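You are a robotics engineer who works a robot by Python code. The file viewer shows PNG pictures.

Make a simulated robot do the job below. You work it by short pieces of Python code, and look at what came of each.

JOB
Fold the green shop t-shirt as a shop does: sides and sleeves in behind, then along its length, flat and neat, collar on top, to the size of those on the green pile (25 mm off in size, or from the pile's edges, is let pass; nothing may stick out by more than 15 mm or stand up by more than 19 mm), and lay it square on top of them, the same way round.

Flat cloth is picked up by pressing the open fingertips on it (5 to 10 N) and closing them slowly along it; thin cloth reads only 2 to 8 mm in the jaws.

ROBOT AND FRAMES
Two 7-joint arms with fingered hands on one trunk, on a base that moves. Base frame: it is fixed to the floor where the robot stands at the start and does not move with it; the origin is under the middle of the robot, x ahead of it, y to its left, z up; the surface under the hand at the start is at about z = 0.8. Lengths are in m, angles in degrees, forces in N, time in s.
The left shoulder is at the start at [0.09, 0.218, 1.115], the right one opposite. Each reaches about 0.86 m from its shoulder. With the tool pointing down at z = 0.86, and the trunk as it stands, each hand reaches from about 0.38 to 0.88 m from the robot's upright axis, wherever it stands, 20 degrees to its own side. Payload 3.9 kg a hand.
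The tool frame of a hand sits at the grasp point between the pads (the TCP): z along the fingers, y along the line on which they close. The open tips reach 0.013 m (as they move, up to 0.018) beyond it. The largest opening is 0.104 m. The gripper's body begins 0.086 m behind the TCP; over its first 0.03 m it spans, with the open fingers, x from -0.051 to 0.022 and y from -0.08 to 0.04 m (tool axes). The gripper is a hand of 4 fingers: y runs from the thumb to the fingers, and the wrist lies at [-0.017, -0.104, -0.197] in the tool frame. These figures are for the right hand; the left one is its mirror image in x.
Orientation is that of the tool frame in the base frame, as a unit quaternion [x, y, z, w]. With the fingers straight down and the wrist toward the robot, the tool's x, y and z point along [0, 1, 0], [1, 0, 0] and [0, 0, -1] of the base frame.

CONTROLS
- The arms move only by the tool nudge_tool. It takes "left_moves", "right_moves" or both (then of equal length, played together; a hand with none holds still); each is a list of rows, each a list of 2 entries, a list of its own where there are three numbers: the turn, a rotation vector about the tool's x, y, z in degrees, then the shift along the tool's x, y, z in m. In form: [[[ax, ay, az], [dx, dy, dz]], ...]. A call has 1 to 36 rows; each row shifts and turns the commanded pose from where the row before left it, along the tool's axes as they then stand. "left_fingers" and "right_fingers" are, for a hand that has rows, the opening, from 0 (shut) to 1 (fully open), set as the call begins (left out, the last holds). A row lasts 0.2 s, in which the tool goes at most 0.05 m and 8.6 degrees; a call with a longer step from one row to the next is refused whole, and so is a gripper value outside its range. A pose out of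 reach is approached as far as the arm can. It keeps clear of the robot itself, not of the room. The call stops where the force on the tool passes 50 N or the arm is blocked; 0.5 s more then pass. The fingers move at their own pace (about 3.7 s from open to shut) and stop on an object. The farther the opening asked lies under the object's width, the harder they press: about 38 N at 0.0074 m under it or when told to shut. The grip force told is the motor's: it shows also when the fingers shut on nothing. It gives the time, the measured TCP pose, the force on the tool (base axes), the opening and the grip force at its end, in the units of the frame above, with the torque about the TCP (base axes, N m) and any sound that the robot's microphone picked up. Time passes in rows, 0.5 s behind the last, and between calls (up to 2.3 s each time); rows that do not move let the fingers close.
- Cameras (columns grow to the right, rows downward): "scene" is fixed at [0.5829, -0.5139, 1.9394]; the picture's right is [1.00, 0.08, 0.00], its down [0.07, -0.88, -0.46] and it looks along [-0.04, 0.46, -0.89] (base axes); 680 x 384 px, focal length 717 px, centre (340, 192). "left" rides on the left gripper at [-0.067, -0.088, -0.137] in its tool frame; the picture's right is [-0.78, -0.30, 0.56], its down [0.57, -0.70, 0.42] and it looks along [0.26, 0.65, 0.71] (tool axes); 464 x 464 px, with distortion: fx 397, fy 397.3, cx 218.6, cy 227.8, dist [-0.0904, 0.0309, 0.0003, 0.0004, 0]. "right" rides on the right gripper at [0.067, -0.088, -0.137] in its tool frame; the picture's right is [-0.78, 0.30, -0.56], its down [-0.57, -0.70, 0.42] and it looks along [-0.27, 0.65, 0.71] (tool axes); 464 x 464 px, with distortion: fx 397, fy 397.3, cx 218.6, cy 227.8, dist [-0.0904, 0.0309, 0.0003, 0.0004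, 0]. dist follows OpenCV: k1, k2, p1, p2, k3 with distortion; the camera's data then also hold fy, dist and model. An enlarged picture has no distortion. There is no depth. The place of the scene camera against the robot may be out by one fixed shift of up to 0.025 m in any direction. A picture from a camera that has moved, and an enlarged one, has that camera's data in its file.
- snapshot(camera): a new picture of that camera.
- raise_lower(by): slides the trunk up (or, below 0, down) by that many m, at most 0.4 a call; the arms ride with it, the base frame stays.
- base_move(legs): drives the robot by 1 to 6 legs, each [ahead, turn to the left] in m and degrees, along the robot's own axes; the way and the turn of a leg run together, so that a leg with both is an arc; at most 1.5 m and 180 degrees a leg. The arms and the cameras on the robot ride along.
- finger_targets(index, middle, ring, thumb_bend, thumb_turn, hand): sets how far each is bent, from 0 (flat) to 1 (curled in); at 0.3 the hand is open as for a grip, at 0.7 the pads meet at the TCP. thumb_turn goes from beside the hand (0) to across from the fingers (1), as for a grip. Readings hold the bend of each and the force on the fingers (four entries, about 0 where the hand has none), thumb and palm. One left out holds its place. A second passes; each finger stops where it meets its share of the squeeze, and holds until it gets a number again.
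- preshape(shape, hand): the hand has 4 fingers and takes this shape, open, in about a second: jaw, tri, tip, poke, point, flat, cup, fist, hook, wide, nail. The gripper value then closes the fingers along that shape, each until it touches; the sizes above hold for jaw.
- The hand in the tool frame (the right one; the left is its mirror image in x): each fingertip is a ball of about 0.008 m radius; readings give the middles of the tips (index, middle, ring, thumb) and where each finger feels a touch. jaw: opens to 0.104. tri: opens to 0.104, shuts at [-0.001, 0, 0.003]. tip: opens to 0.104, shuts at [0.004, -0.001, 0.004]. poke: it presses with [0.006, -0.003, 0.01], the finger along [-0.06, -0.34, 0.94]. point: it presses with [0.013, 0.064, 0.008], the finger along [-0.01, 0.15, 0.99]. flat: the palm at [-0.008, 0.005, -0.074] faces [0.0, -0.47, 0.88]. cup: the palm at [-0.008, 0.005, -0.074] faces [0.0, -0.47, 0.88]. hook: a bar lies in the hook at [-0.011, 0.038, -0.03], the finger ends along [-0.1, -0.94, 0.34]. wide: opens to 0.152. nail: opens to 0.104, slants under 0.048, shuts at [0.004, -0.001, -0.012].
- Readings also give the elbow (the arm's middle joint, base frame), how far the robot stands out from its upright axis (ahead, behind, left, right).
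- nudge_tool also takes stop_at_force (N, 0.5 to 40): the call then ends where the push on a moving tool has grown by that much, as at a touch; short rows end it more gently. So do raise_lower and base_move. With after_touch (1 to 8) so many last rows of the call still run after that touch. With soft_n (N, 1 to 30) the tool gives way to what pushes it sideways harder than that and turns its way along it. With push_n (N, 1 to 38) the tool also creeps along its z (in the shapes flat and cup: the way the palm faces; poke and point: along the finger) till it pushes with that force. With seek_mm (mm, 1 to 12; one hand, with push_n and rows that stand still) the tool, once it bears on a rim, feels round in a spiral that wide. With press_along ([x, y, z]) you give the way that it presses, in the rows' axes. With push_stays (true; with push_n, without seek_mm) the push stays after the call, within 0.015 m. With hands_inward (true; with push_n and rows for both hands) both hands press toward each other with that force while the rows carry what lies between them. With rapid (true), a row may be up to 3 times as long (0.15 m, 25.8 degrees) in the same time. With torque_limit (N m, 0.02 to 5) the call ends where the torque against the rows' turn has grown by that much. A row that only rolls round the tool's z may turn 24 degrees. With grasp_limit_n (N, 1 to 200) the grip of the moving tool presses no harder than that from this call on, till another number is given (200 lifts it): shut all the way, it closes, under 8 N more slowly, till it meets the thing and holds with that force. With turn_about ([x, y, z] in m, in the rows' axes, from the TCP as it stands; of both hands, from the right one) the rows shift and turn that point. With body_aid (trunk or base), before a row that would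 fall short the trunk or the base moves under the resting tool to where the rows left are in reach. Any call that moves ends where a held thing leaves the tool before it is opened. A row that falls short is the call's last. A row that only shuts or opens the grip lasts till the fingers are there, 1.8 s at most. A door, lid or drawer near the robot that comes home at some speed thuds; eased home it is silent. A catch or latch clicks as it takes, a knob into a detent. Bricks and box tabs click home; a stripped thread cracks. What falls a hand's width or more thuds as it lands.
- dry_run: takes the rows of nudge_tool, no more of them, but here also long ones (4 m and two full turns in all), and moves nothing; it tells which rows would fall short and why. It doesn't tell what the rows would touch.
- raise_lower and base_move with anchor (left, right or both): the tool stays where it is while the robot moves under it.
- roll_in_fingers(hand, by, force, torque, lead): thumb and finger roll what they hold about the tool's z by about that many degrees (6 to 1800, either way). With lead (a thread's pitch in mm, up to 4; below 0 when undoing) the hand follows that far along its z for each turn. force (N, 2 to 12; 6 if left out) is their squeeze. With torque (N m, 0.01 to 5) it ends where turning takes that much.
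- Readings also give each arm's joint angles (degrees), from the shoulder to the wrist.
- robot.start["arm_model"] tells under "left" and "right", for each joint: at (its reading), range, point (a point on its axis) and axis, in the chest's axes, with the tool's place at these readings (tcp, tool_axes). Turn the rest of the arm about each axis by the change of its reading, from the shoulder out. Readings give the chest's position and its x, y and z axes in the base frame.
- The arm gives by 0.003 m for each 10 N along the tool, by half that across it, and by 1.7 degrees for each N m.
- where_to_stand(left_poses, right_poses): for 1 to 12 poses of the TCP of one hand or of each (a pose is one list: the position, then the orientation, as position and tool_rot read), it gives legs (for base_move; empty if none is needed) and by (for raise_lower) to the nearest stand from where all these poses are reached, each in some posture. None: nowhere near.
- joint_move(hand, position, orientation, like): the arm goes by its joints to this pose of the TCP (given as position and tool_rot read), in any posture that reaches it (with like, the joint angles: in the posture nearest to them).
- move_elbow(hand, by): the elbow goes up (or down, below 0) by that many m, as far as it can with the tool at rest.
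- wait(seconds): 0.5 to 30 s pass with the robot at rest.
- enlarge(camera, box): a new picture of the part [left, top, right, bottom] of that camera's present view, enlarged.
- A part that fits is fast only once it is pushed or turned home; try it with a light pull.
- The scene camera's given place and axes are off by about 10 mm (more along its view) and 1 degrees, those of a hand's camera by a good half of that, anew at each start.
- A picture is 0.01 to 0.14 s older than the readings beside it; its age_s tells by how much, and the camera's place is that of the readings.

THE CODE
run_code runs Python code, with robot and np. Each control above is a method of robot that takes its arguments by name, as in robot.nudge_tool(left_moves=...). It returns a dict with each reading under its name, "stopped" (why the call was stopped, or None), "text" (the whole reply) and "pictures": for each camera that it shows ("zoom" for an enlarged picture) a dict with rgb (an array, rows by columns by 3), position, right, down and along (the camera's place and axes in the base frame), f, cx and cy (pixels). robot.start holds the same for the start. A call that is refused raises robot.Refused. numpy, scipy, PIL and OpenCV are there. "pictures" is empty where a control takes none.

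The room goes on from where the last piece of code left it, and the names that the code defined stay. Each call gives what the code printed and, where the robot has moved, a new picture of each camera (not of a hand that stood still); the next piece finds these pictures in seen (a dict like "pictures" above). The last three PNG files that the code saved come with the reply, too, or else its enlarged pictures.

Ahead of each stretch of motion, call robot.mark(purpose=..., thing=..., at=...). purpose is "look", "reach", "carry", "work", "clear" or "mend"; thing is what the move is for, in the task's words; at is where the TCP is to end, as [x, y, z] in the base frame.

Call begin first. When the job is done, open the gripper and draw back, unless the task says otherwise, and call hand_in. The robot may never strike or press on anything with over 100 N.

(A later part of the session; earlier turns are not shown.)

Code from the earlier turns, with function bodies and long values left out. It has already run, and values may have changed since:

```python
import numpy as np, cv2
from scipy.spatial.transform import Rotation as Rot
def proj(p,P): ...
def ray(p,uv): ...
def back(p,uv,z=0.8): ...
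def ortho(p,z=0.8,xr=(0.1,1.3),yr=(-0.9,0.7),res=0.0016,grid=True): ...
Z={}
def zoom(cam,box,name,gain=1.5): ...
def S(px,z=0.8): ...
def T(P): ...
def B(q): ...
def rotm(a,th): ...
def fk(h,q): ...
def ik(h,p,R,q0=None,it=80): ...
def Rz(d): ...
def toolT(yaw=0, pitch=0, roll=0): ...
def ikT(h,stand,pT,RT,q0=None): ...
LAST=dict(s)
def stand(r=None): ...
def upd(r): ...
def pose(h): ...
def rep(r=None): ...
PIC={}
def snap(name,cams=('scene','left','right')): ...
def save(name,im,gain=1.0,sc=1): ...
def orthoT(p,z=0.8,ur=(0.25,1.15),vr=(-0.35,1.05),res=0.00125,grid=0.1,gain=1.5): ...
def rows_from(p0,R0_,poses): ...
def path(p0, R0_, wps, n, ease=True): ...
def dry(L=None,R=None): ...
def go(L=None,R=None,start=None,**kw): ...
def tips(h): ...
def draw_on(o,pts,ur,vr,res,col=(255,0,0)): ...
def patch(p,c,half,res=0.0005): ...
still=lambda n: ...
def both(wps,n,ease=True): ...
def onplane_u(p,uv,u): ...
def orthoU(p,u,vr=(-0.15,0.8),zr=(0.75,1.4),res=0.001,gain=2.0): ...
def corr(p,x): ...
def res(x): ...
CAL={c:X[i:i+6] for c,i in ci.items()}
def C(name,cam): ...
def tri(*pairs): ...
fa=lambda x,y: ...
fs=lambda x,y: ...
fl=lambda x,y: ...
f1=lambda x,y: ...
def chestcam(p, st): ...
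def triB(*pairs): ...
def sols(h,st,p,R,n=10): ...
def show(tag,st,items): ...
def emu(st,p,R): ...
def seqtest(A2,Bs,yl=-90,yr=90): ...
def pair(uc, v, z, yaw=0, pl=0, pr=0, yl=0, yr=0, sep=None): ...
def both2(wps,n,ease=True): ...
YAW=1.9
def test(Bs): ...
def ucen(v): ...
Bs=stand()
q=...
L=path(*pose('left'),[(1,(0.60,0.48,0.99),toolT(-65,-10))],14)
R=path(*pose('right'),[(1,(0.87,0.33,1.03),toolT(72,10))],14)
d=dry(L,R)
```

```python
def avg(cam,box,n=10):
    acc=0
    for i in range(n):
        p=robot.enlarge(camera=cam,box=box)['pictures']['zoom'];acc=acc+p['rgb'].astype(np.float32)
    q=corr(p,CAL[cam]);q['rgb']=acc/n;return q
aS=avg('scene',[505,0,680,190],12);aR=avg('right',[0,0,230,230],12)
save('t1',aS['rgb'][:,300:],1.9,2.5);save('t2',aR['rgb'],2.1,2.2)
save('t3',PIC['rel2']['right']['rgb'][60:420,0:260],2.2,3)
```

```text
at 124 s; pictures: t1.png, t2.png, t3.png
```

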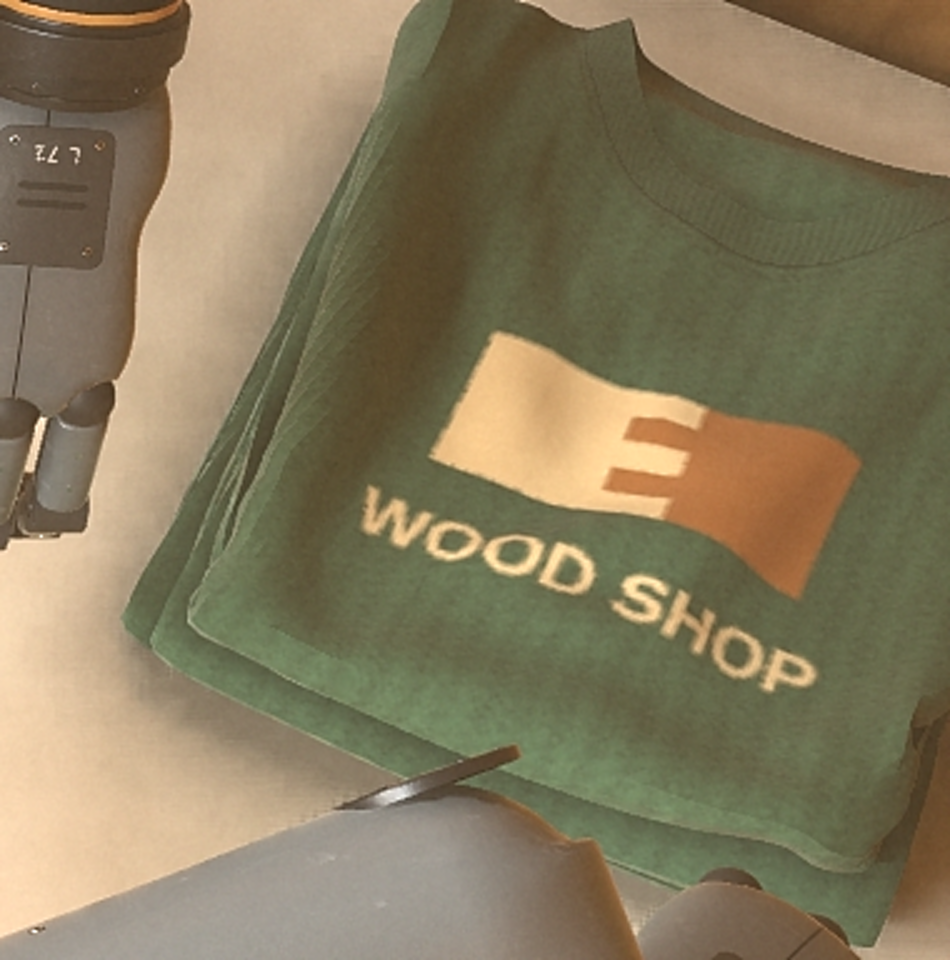

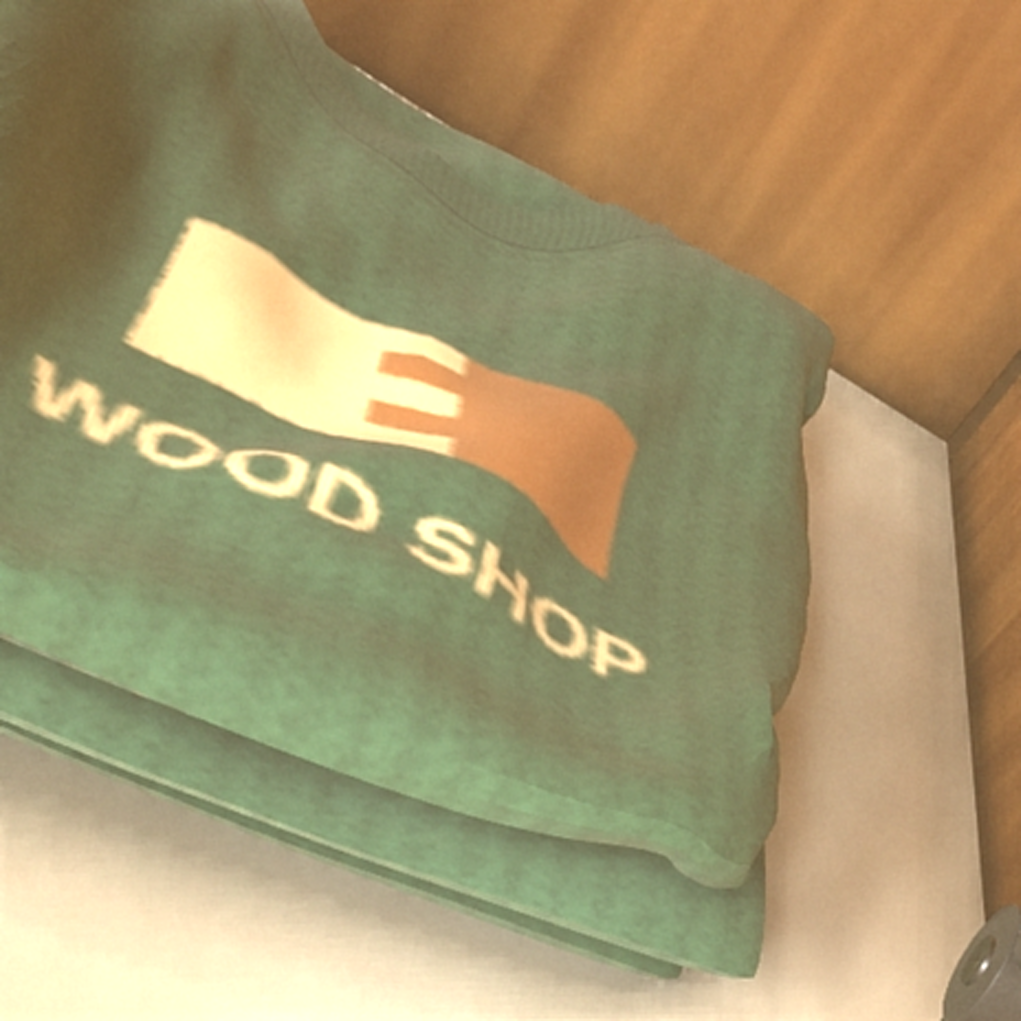

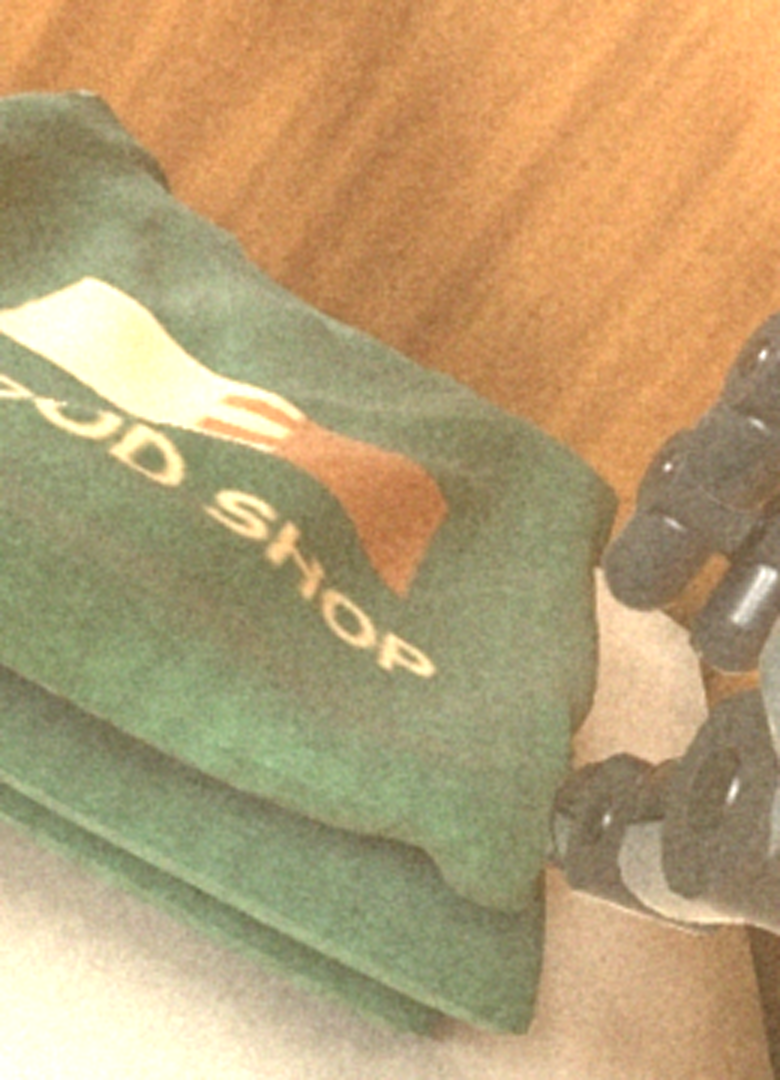

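```python
import matplotlib
matplotlib.use('Agg')
import matplotlib.pyplot as plt
from scipy import ndimage as ndi
def warp(p,us,vs,Zm):
    X_,Y_=np.meshgrid(us,vs,indexing='ij');Zm=np.broadcast_to(Zm,X_.shape)
    uv=np.nan_to_num(proj(p,B(np.stack([X_,Y_,Zm],-1))),nan=-1e4).astype(np.float32)
    g=np.log(p['rgb'].astype(np.float32).mean(2)+5)
    H_,W_=g.shape;ok=(uv[...,0]>1)&(uv[...,0]<W_-2)&(uv[...,1]>1)&(uv[...,1]<H_-2)
    return cv2.remap(g,uv[...,0],uv[...,1],cv2.INTER_LINEAR,borderMode=cv2.BORDER_REPLICATE),ok
def sweep(pa,pb,zs=np.arange(0.82,0.91,0.001),win=9,du=0.0):
    us=np.arange(0.99,0.64,-0.001);vs=np.arange(0.95,0.52,-0.001);sc_=[]
    bp=lambda a:np.clip(ndi.gaussian_filter(a,1.3)-ndi.gaussian_filter(a,5),-0.03,0.03)
    for z in zs:
        a,oa=warp(pa,us,vs,z);b,ob=warp(pb,us+du,vs,z);a=bp(a);b=bp(b)
        G=lambda x:ndi.gaussian_filter(x,win)
        n=G(a*b)/np.sqrt(G(a*a)*G(b*b)+1e-12);sc_.append(np.where(oa&ob,n,-1))
    sc_=np.array(sc_);return us,vs,zs[sc_.argmax(0)],sc_.max(0)
for du in(-0.003,-0.0015,0):
    us,vs,Hm,Q=sweep(aS,aR,np.arange(0.83,0.90,0.002),du=du);print(du,Q[Q>-1].mean())
```

```text
Traceback (most recent call last):
  File "code53", line 2, in <module>
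    import matplotlib
ModuleNotFoundError: No module named 'matplotlib'
at 124 s; pictures: none, as the robot has not moved
```

```python
from scipy import ndimage as ndi
def warp(p,us,vs,Zm):
    X_,Y_=np.meshgrid(us,vs,indexing='ij');Zm=np.broadcast_to(Zm,X_.shape)
    uv=np.nan_to_num(proj(p,B(np.stack([X_,Y_,Zm],-1))),nan=-1e4).astype(np.float32)
    g=np.log(p['rgb'].astype(np.float32).mean(2)+5)
    H_,W_=g.shape;ok=(uv[...,0]>1)&(uv[...,0]<W_-2)&(uv[...,1]>1)&(uv[...,1]<H_-2)
    return cv2.remap(g,uv[...,0],uv[...,1],cv2.INTER_LINEAR,borderMode=cv2.BORDER_REPLICATE),ok
def sweep(pa,pb,zs=np.arange(0.82,0.91,0.001),win=7,du=0.0,dv=0.0):
    us=np.arange(0.99,0.64,-0.001);vs=np.arange(0.95,0.52,-0.001);sc_=[]
    bp=lambda a:np.clip(ndi.gaussian_filter(a,1.3)-ndi.gaussian_filter(a,4),-0.02,0.02)
    for z in zs:
        a,oa=warp(pa,us,vs,z);b,ob=warp(pb,us+du,vs+dv,z);a=bp(a);b=bp(b)
        G=lambda x:ndi.gaussian_filter(x,win)
        n=G(a*b)/np.sqrt(G(a*a)*G(b*b)+1e-12);sc_.append(np.where(oa&ob,n,-1))
    sc_=np.array(sc_);return us,vs,zs[sc_.argmax(0)],sc_.max(0)
for du in(-0.005,-0.0035,-0.002,0):
    us,vs,Hm,Q=sweep(aS,aR,np.arange(0.83,0.90,0.002),du=du);print(du,Q[Q>-1].mean())
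def hshow(name,us,vs,Hm,Q,th=0.5,lo=0.83,hi=0.895):
    im=cv2.applyColorMap(np.clip((Hm-lo)/(hi-lo)*255,0,255).astype(np.uint8),cv2.COLORMAP_JET)[...,::-1].copy();im[Q<th]=40
    im=cv2.resize(im,None,fx=3,fy=3,interpolation=cv2.INTER_NEAREST)
    for i in range(10,len(us),20):
        cv2.putText(im,'%.2f'%us[i],(0,i*3+4),0,0.4,(255,255,255))
        for j in range(20,len(vs),20):
            if Q[i,j]>=th: cv2.putText(im,'%d'%round((Hm[i,j]-0.8)*1000),(j*3-8,i*3+4),0,0.45,(0,0,0),1)
    for j in range(20,len(vs),20): cv2.putText(im,'%.2f'%vs[j],(j*3-14,10),0,0.4,(255,255,255))
    save(name,im)
us,vs,Hm,Q=sweep(aS,aR,du=-0.003);hshow('h1',us,vs,Hm,Q)
```

```text
-0.005 0.5611241
-0.0035 0.5265065
-0.002 0.46514565
0 0.40594137
at 124 s; pictures: h1.png
```

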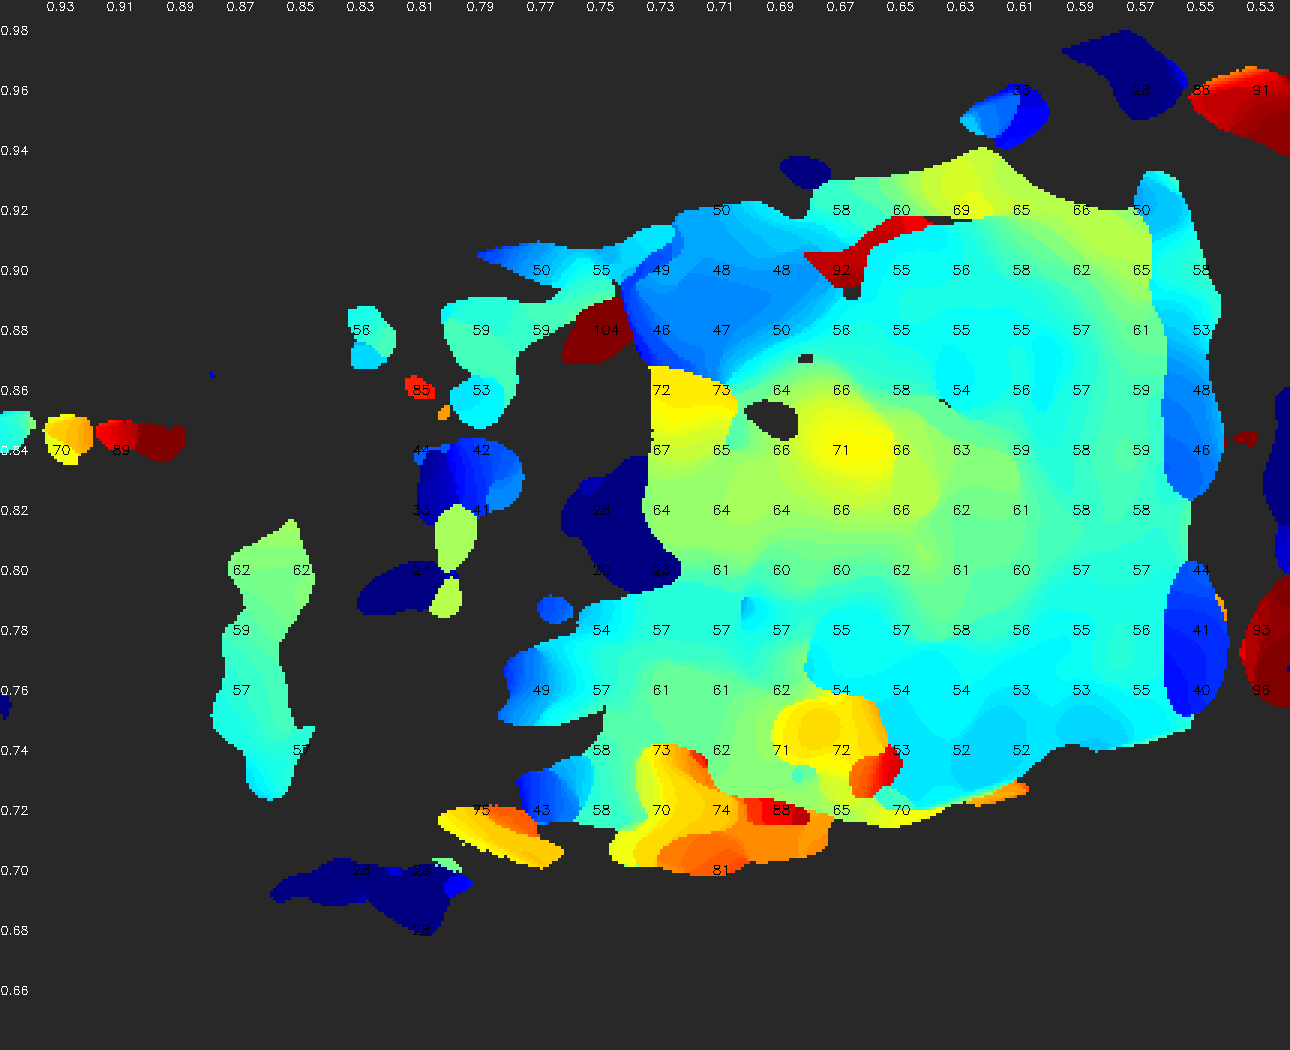

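```python
for du in(-0.008,-0.0065,-0.005):
    us,vs,Hm,Q=sweep(aS,aR,np.arange(0.84,0.89,0.002),du=du);print(du,Q[Q>-1].mean())
def onplane_v(p,uv,v):
    d=T(ray(p,uv));c=T(p['position']);t=(v-c[1])/d[:,1];return c+d*t[:,None]
pr=C('rel2','right');print(T(pr['position']))
sil=[(0,97),(50,92),(90,92),(130,140),(165,190),(240,250),(300,298),(400,350),(480,395),(560,440),(612,485)]
uv=[((x+.5)/3-.5,(y+.5)/3-.5+60) for x,y in sil]
for v in(0.80,0.84,0.87):print(v,onplane_v(pr,uv,v)[:,[0,2]].round(3).tolist())
pl=C('rel2','left');print(T(pl['position']))
save('t1',np.hstack([PIC['m1']['left']['rgb'][364:,:300],PIC['rel2']['left']['rgb'][300:400,164:]]),2.5,3)
a=avg('left',[0,380,280,464],8);save('t2',a['rgb'],2.6,2.5)
```

```text
-0.008 0.47007167
-0.0065 0.5457641
-0.005 0.5713893
[0.85102012 0.34082066 0.99545774]
0.8 [[0.665, 0.866], [0.679, 0.879], [0.691, 0.889], [0.712, 0.883], [0.733, 0.876], [0.767, 0.875], [0.796, 0.874], [0.838, 0.881], [0.873, 0.886], [0.908, 0.891], [0.936, 0.889]]
0.84 [[0.649, 0.855], [0.664, 0.869], [0.677, 0.879], [0.7, 0.873], [0.722, 0.866], [0.76, 0.864], [0.791, 0.863], [0.836, 0.871], [0.874, 0.876], [0.913, 0.882], [0.943, 0.88]]
0.87 [[0.637, 0.847], [0.653, 0.862], [0.667, 0.872], [0.691, 0.866], [0.715, 0.858], [0.755, 0.856], [0.787, 0.855], [0.836, 0.864], [0.876, 0.869], [0.917, 0.875], [0.949, 0.873]]
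[0.6660566  0.48572143 1.09560275]
at 124 s; pictures: t1.png, t2.png
```

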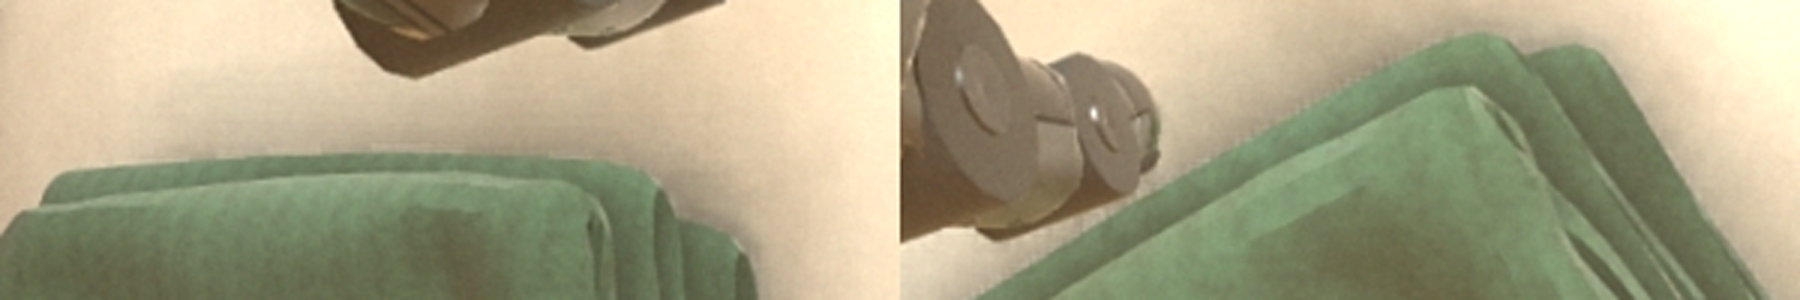

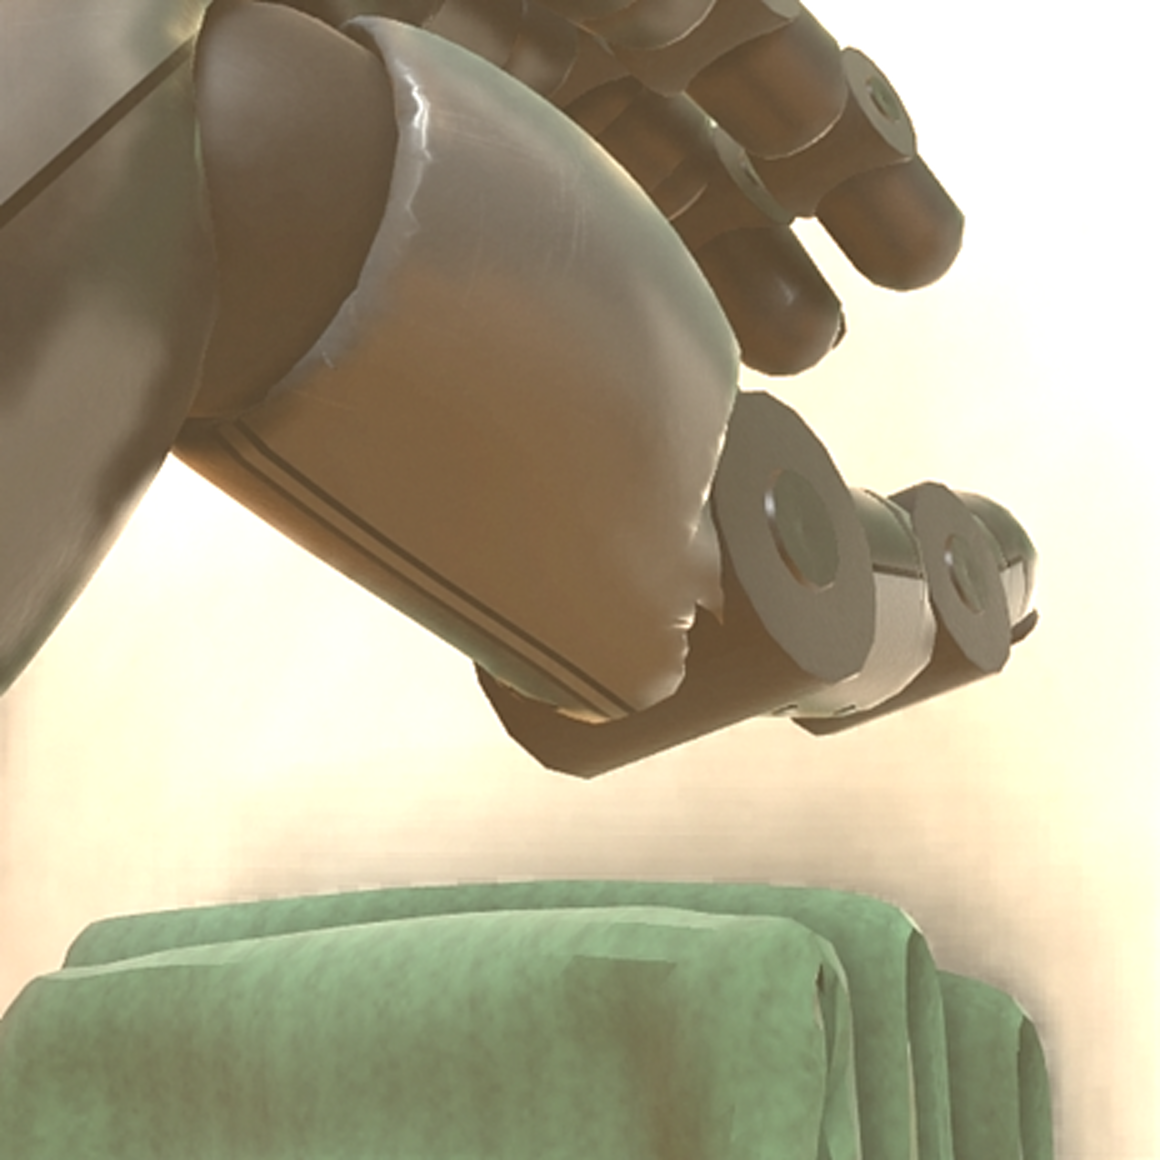

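```python
fR=lambda x,y:(aR,((x+.5)/2.2-.5,(y+.5)/2.2-.5));f2=lambda x,y:(pr,((x+.5)/3-.5,(y+.5)/3-.5+60));fS=lambda x,y:(aS,((x+.5)/2.5-.5+300,(y+.5)/2.5-.5))
print('far shoulder',tri(fR(829,333),f2(613,487)))
for n,a,b,c in[('logo1',fS(494,331),fR(191,217),f2(86,276)),('logo2',fS(862,464),fR(637,446),f2(447,507)),('logo3',fS(801,599),fR(606,580),f2(404,600)),('logo4',fS(430,457),fR(123,342),f2(-5,326)),('step',fS(708,411),fR(467,357),f2(306,420)),('pileFR',fS(872,947),fR(755,977),f2(526,1033))]:
    print(n,tri(a,b),tri(a,c),tri(b,c))
print('collarN',tri(fS(630,18),fR(327,45)))
print('collar low',tri(fS(785,268),fR(545,252)))
silR=[(640,216),(700,250),(760,283),(800,308),(829,333)]
uvR=[((x+.5)/2.2-.5,(y+.5)/2.2-.5) for x,y in silR]
for v in(0.84,0.87,0.89):print(v,onplane_v(aR,uvR,v)[:,[0,2]].round(3).tolist())
us,vs,Hm,Q=sweep(aS,aR,np.arange(0.84,0.895,0.001),du=-0.0053,win=8);hshow('h1',us,vs,Hm,Q,0.45)
```

```text
far shoulder (array([0.946 , 0.8578, 0.8745]), np.float64(0.0018))
logo1 (array([0.7451, 0.7212, 0.8597]), np.float64(0.0027)) (array([0.7473, 0.7231, 0.8579]), np.float64(0.0006)) (array([0.7426, 0.7342, 0.8526]), np.float64(0.0014))
logo2 (array([0.8824, 0.7285, 0.8627]), np.float64(0.003)) (array([0.884 , 0.7241, 0.8663]), np.float64(0.0009)) (array([0.882 , 0.7326, 0.8623]), np.float64(0.0021))
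logo3 (array([0.8834, 0.6713, 0.8504]), np.float64(0.0027)) (array([0.8852, 0.6663, 0.8547]), np.float64(0.0001)) (array([0.8842, 0.6771, 0.8488]), np.float64(0.0024))
logo4 (array([0.7449, 0.6601, 0.854 ]), np.float64(0.0025)) (array([0.7485, 0.6643, 0.8509]), np.float64(0.0014)) (array([0.7429, 0.6792, 0.8427]), np.float64(0.0028))
step (array([0.8255, 0.7223, 0.8638]), np.float64(0.0033)) (array([0.8289, 0.7234, 0.8621]), np.float64(0.0)) (array([0.826 , 0.742 , 0.8542]), np.float64(0.0023))
pileFR (array([0.9555, 0.565 , 0.8237]), np.float64(0.0018)) (array([0.9548, 0.5566, 0.8328]), np.float64(0.0001)) (array([0.9553, 0.5628, 0.8278]), np.float64(0.0025))
collarN (array([0.7454, 0.9248, 0.8297]), np.float64(0.0044))
collar low (array([0.8332, 0.7898, 0.8735]), np.float64(0.0013))
0.84 [[0.861, 0.879], [0.885, 0.881], [0.908, 0.883], [0.925, 0.884], [0.939, 0.882]]
0.87 [[0.866, 0.866], [0.89, 0.868], [0.915, 0.87], [0.933, 0.871], [0.948, 0.869]]
0.89 [[0.869, 0.857], [0.894, 0.859], [0.92, 0.861], [0.938, 0.862], [0.953, 0.86]]
at 124 s; pictures: h1.png
```

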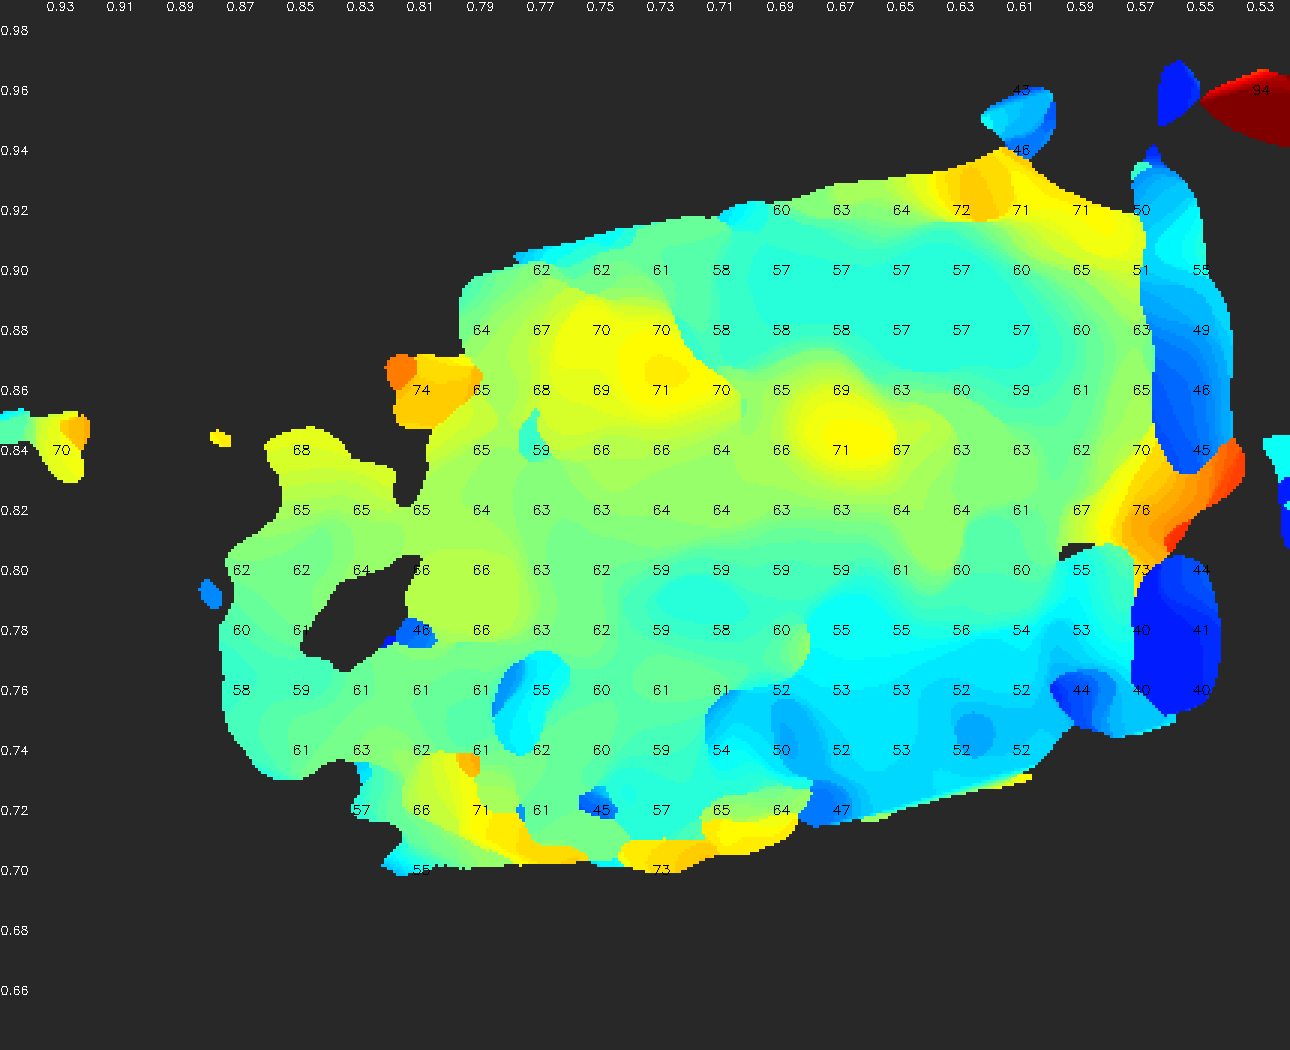

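```python
robot.mark(purpose='reach',thing='green shop t-shirt',at=B([0.90,0.64,0.80]).tolist())
r=upd(robot.preshape(shape='flat',hand='right'));rep();print(r['right_fingertips'],r['right_bend'])
n_=np.array([0,-0.47,0.88]);n_/=np.linalg.norm(n_);f_=np.array([0,0.88,0.47]);f_/=np.linalg.norm(f_);palm=np.array([-0.008,0.005,-0.074])
for nm,q in list(zip('imrt',r['right_fingertips']))+[('wrist',[-0.017,-0.104,-0.197]),('cam',[0.067,-0.088,-0.137])]:
    q=np.array(q)-palm;print(nm,round(q[0],3),round(q@f_,3),round(q@n_,3))
```

```text
t 124.8 stopped None stand [ 0.259  0.42  37.6    1.215]
left [0.6    0.4804 0.9907] z [-0.07  0.16 -0.98] y [ 0.41 -0.9  -0.17] F [ 0.1  0.  -0.2] w 0.0287 g 0.0 elb [0.41 0.85 1.25] q [90, 30, -81, 124, 84, -55, 10]
right [0.869  0.33   1.0299] z [ 0.06  0.16 -0.98] y [0.31 0.94 0.17] F [-0.1  0.2  0.1] w 0.0961 g 0.1 elb [0.54 0.01 1.17] q [-39, 71, 44, 121, 106, -59, -31]
[[0.0152, 0.0908, -0.0189], [-0.0103, 0.1012, -0.014], [-0.0375, 0.0942, -0.0203], [0.0457, 0.053, -0.0447]] [0.05, 0.03, 0.02, 0.72, 0.06]
i 0.023 0.102 0.008
m -0.002 0.113 0.008
r -0.03 0.104 0.005
t 0.054 0.056 0.003
wrist -0.009 -0.154 -0.057
cam 0.075 -0.112 -0.012
at 125 s; pictures: scene, right
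```

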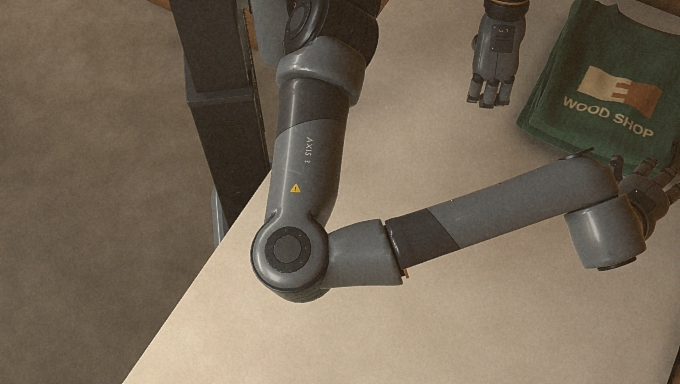

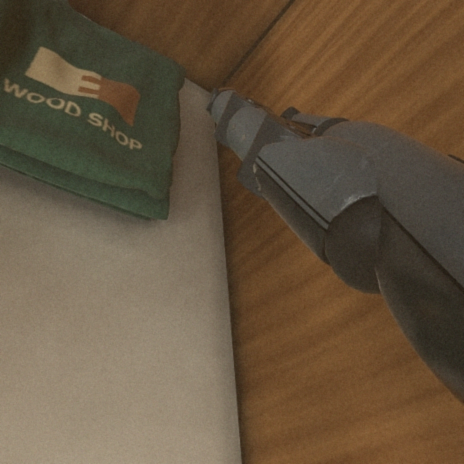

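```python
TIPF={'right':np.array([-0.0103,0.1012,-0.014]),'left':np.array([0.0103,0.1012,-0.014])}
def flat(h,u,v,z,yaw=92,inc=0,roll=0):
    R_=Rz(yaw)@Rot.from_euler('x',roll,degrees=True).as_matrix()@toolT(0,28.1-inc)
    return np.array([u,v,z+0.008])-R_@TIPF[h],R_
robot.mark(purpose='work',thing='green shop t-shirt',at=B(flat('right',0.903,0.75,0.84)[0]).tolist())
R=path(*pose('right'),[(0.5,*flat('right',0.90,0.64,0.95,86,6)),(0.8,*flat('right',0.903,0.748,0.893)),(1,*flat('right',0.903,0.75,0.848))],20)
d=dry(None,R)
if 'every row' in d['text']:
    go(None,R)
    r=upd(robot.nudge_tool(right_moves=still(8),push_n=8));rep();print(tips('right').round(3),r['right_finger forces'])
    snap('pat1')
```

```text
every row is in reach
right fingertips at the last pose, as now bent (base frame): [[1.104, 0.308, 0.856], [1.133, 0.308, 0.856], [1.154, 0.289, 0.858], [1.058, 0.277, 0.861]]
t 129.5 stopped None stand [ 0.259  0.42  37.6    1.215]
left [0.5998 0.4804 0.9907] z [-0.07  0.16 -0.98] y [ 0.41 -0.9  -0.17] F [ 0.2  0.1 -0.2] w 0.0287 g 0.0 elb [0.41 0.85 1.25] q [90, 30, -81, 124, 84, -55, 10]
right [0.8947 0.6677 0.7971] z [-0.01  0.47 -0.88] y [-0.03  0.88  0.47] F [-0.5 -0.1  1.8] w 0.0961 g 0.1 elb [0.67 0.26 1.02] q [26, 38, -23, 72, 102, -44, -69]
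t 131.8 stopped None stand [ 0.259  0.42  37.6    1.215]
left [0.5994 0.4803 0.991 ] z [-0.07  0.16 -0.99] y [ 0.41 -0.9  -0.17] F [ 0.1  0.  -0.2] w 0.0287 g 0.2 elb [0.41 0.85 1.25] q [90, 30, -81, 124, 84, -55, 10]
right [0.8946 0.6675 0.7921] z [-0.02  0.47 -0.88] y [-0.03  0.88  0.47] F [0.1 0.5 7.8] w 0.0 g 0.0 elb [0.66 0.26 1.02] q [26, 37, -23, 71, 102, -45, -70]
[[0.876 0.74  0.859]
 [0.903 0.752 0.859]
 [0.931 0.743 0.859]
 [0.855 0.693 0.859]] [0.0, 0.0, 0.0, 0.0, 0.1, 0.1]
at 132 s; pictures: scene, right
```

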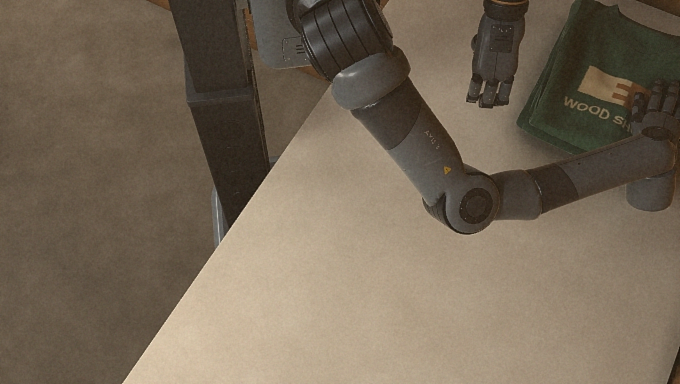

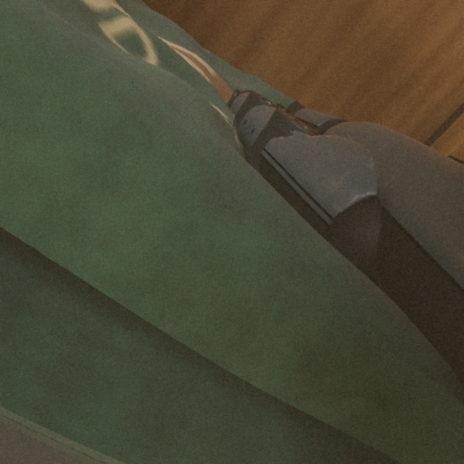

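```python
R=path(*pose('right'),[(0.5,*flat('right',0.903,0.75,0.89,92,3)),(1,*flat('right',0.91,0.765,0.925,92,14))],8)
go(None,R)
snap('pat1up')
aR2=avg('right',[0,0,330,330],8);save('t1',aR2['rgb'],2.0,2.2);print(T(aR2['position']))
aS2=avg('scene',[505,0,680,190],6);save('t2',aS2['rgb'][:,300:],1.9,2.5)
```

```text
t 134.1 stopped None stand [ 0.259  0.42  37.6    1.215]
left [0.6003 0.4805 0.9908] z [-0.08  0.16 -0.98] y [ 0.41 -0.9  -0.17] F [ 0.1 -0.  -0.1] w 0.0287 g 0.1 elb [0.41 0.85 1.25] q [90, 30, -81, 124, 84, -55, 10]
right [0.9032 0.6695 0.8911] z [-0.01  0.24 -0.97] y [-0.04  0.97  0.24] F [-0.2 -0.1  0.1] w 0.0961 g 0.2 elb [0.7  0.25 1.07] q [35, 48, -31, 86, 86, -51, -37]
[0.8456101  0.54016476 1.00217119]
at 134 s; pictures: scene, right, t1.png, t2.png
```

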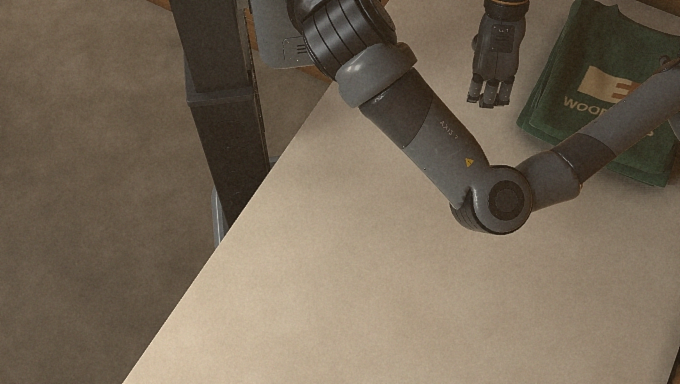

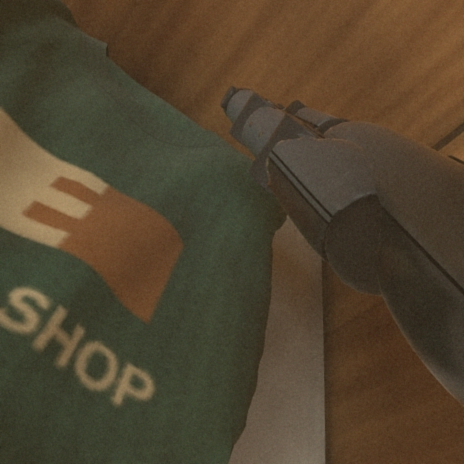

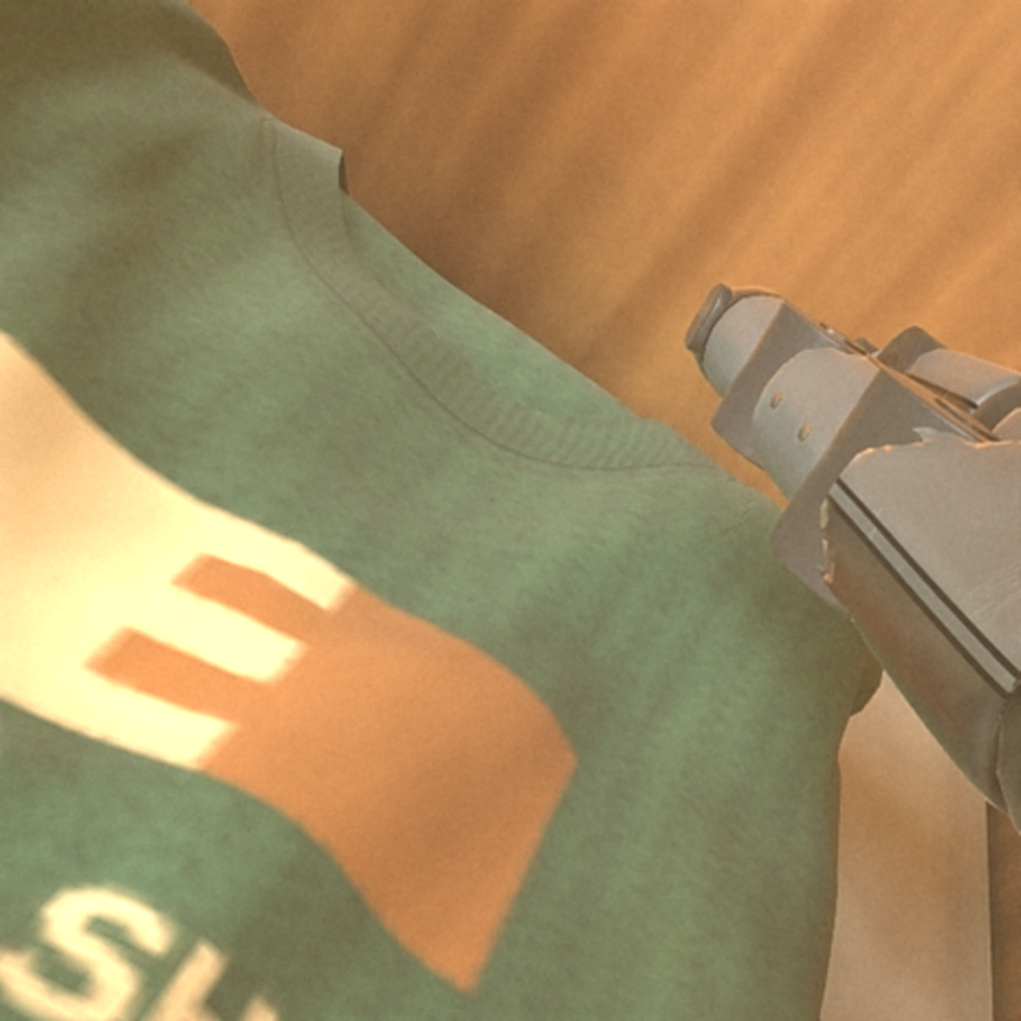

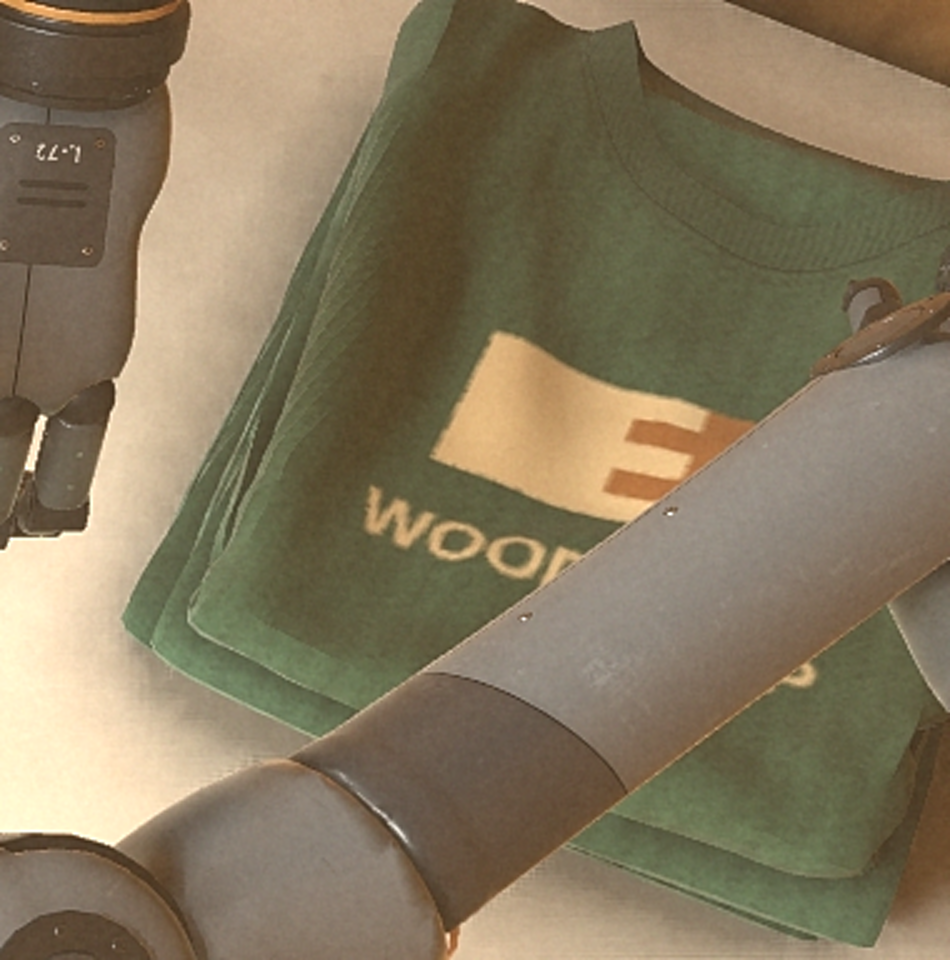

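```python
def logo_profile(p,v,top):
    us_=np.arange(0.76,0.885,0.01);out=[]
    zs=np.arange(0.835,0.895,0.0005)
    for u in us_:
        uv=proj(p,B(np.stack([np.full_like(zs,u),np.full_like(zs,v),zs],1))).astype(np.float32)
        c=cv2.remap(p['rgb'].astype(np.float32),uv[:,:1].copy(),uv[:,1:].copy(),cv2.INTER_LINEAR)[:,0]
        m=(c[:,0]>c[:,1]*1.05)&(c[:,0]>60);i=np.where(m[:-1]&~m[1:])[0] if top else np.where(~m[:-1]&m[1:])[0]
        out.append(int(round((zs[i[0] if top else i[-1]]-0.8)*1000)) if len(i) else None)
    return out
aR2b=corr(PIC['pat1up']['right'],CAL['right'])
for nm,p in(('before',aR),('after',aR2b)):
    print(nm,'top',logo_profile(p,0.7245,True));print(nm,'bot',logo_profile(p,0.6645,False))
```

```text
before top [60, 59, 56, 56, 58, 63, 63, 64, 67, 71, 74, 72, 65]
before bot [51, 51, 52, 53, 56, 61, 65, 68, 69, 66, 60, 56, None]
after top [94, 54, 52, 50, 50, 53, 56, 57, 58, 61, 63, 64, 62]
after bot [None, None, None, None, 69, 46, 50, 54, 58, 59, 56, 51, 49]
at 134 s; pictures: none, as the robot has not moved
```

```python
def pat(u,v,yaw,inc,n=10,F=10,via=None):
    robot.mark(purpose='work',thing='green shop t-shirt',at=B(flat('right',u,v,0.845,yaw,inc)[0]).tolist())
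    w=[(0.62,*flat('right',u,v,0.897,yaw,inc)),(1,*flat('right',u,v,0.851,yaw,inc))]
    if via: w=[(0.25,*via),(0.7,*w[0][1:]),w[1]]
    R=path(*pose('right'),w,n)
    d=robot.dry_run(right_moves=rows_from(*pose('right'),R))
    if 'every row' not in d['text']: print(d['text']);return False
    r=go(None,R)
    if r['stopped']: return False
    r=upd(robot.nudge_tool(right_moves=still(7),push_n=F));print(LAST['right_contact_force'],tips('right').round(3).tolist());return True
ok=pat(0.912,0.866,92,10,11)
snap('pat2');save('t1',PIC['pat2']['right']['rgb'],2.0,1.6)
```

```text
t 136.9 stopped None stand [ 0.259  0.42  37.6    1.215]
left [0.6003 0.4803 0.9908] z [-0.07  0.16 -0.98] y [ 0.41 -0.9  -0.17] F [ 0.3 -0.1 -0.1] w 0.0287 g 0.1 elb [0.41 0.85 1.25] q [90, 30, -81, 124, 84, -55, 10]
right [0.904  0.7743 0.8133] z [-0.01  0.31 -0.95] y [-0.03  0.95  0.31] F [-0.2  0.1  0.6] w 0.0961 g 0.0 elb [0.69 0.37 1.06] q [47, 26, -35, 53, 89, -44, -55]
[0.3, 0.2, 5.9] [[0.884, 0.855, 0.855], [0.912, 0.866, 0.851], [0.94, 0.857, 0.852], [0.862, 0.808, 0.861]]
at 140 s; pictures: scene, right, t1.png
```

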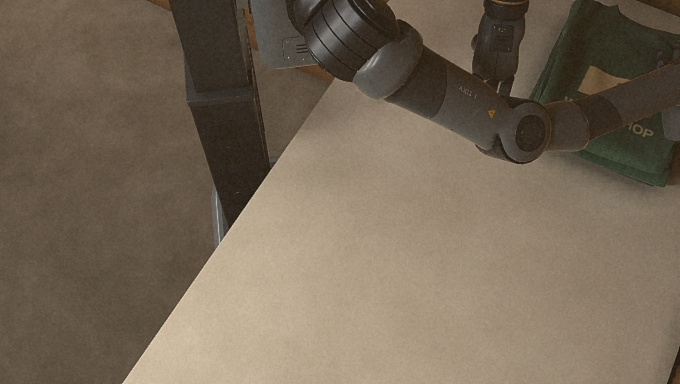

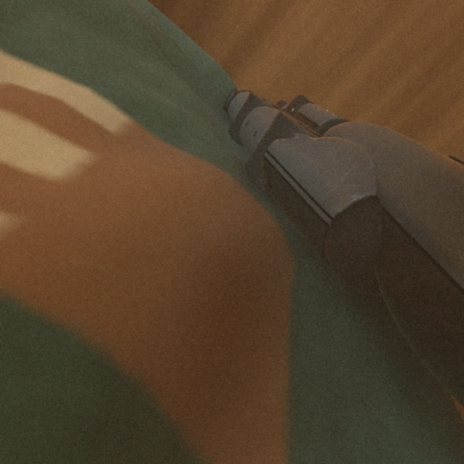

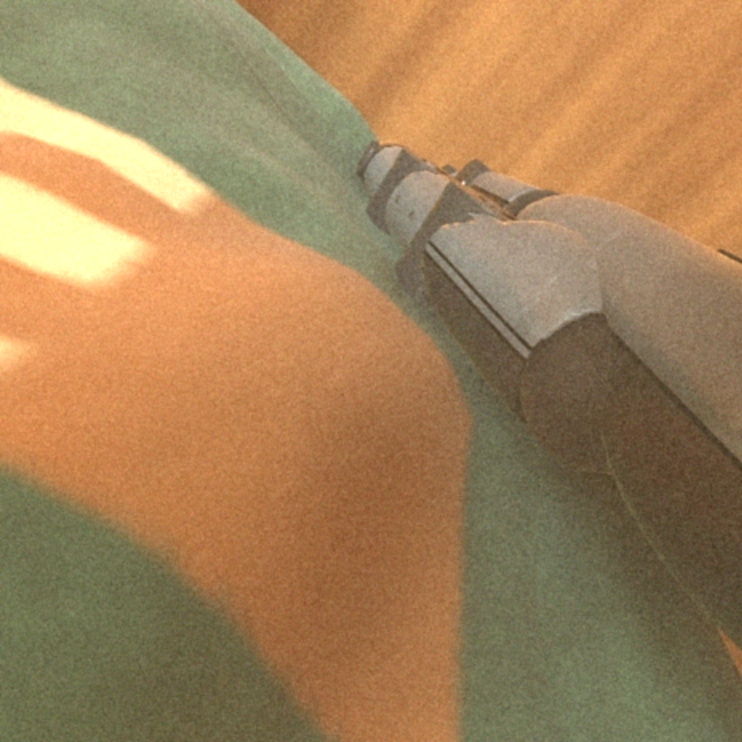

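```python
def pat(u,v,yaw,inc,n,F,via):
    robot.mark(purpose='work',thing='green shop t-shirt',at=B(flat('right',u,v,0.845,yaw,inc)[0]).tolist())
    R=path(*pose('right'),[(0.25,*via),(0.72,*flat('right',u,v,0.897,yaw,inc)),(1,*flat('right',u,v,0.846,yaw,inc))],n)
    d=robot.dry_run(right_moves=rows_from(*pose('right'),R))
    if 'every row' not in d['text']: print(d['text']);return False
    r=go(None,R)
    if r['stopped']: return False
    r=upd(robot.nudge_tool(right_moves=still(6),push_n=F));print(LAST['right_contact_force'],tips('right').round(3).tolist());return True
ok=pat(0.707,0.863,118,9,20,10,flat('right',0.905,0.866,0.893,94,10))
snap('pat3')
if ok:
    ok=pat(0.719,0.775,118,8,14,10,flat('right',0.708,0.86,0.888,118,9))
    snap('pat4')
```

```text
t 145.2 stopped None stand [ 0.259  0.42  37.6    1.215]
left [0.6001 0.4803 0.9908] z [-0.07  0.16 -0.98] y [ 0.41 -0.9  -0.17] F [ 0.2 -0.  -0.1] w 0.0287 g 0.1 elb [0.41 0.85 1.25] q [90, 30, -81, 124, 84, -55, 10]
right [0.7406 0.7761 0.8037] z [-0.16  0.28 -0.95] y [-0.44  0.84  0.32] F [ 0.3 -0.3  1.9] w 0.0 g 0.1 elb [0.67 0.34 1.02] q [38, 28, -40, 75, 91, -54, -61]
[-0.3, 0.3, 8.4] [[0.688, 0.841, 0.853], [0.707, 0.864, 0.85], [0.737, 0.868, 0.851], [0.688, 0.789, 0.859]]
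t 150.4 stopped None stand [ 0.259  0.42  37.6    1.215]
left [0.5999 0.4803 0.9909] z [-0.07  0.16 -0.98] y [ 0.41 -0.9  -0.17] F [ 0.4 -0.1 -0.2] w 0.0287 g 0.0 elb [0.41 0.85 1.25] q [90, 30, -81, 124, 84, -55, 10]
right [0.7526 0.6888 0.803 ] z [-0.15  0.29 -0.94] y [-0.44  0.83  0.33] F [ 0.1 -0.   1.8] w 0.0961 g 0.0 elb [0.67 0.25 1.02] q [26, 39, -34, 89, 95, -56, -64]
[-0.5, 0.9, 6.3] [[0.699, 0.753, 0.854], [0.719, 0.775, 0.853], [0.747, 0.78, 0.853], [0.699, 0.701, 0.86]]
at 153 s; pictures: scene, right
```

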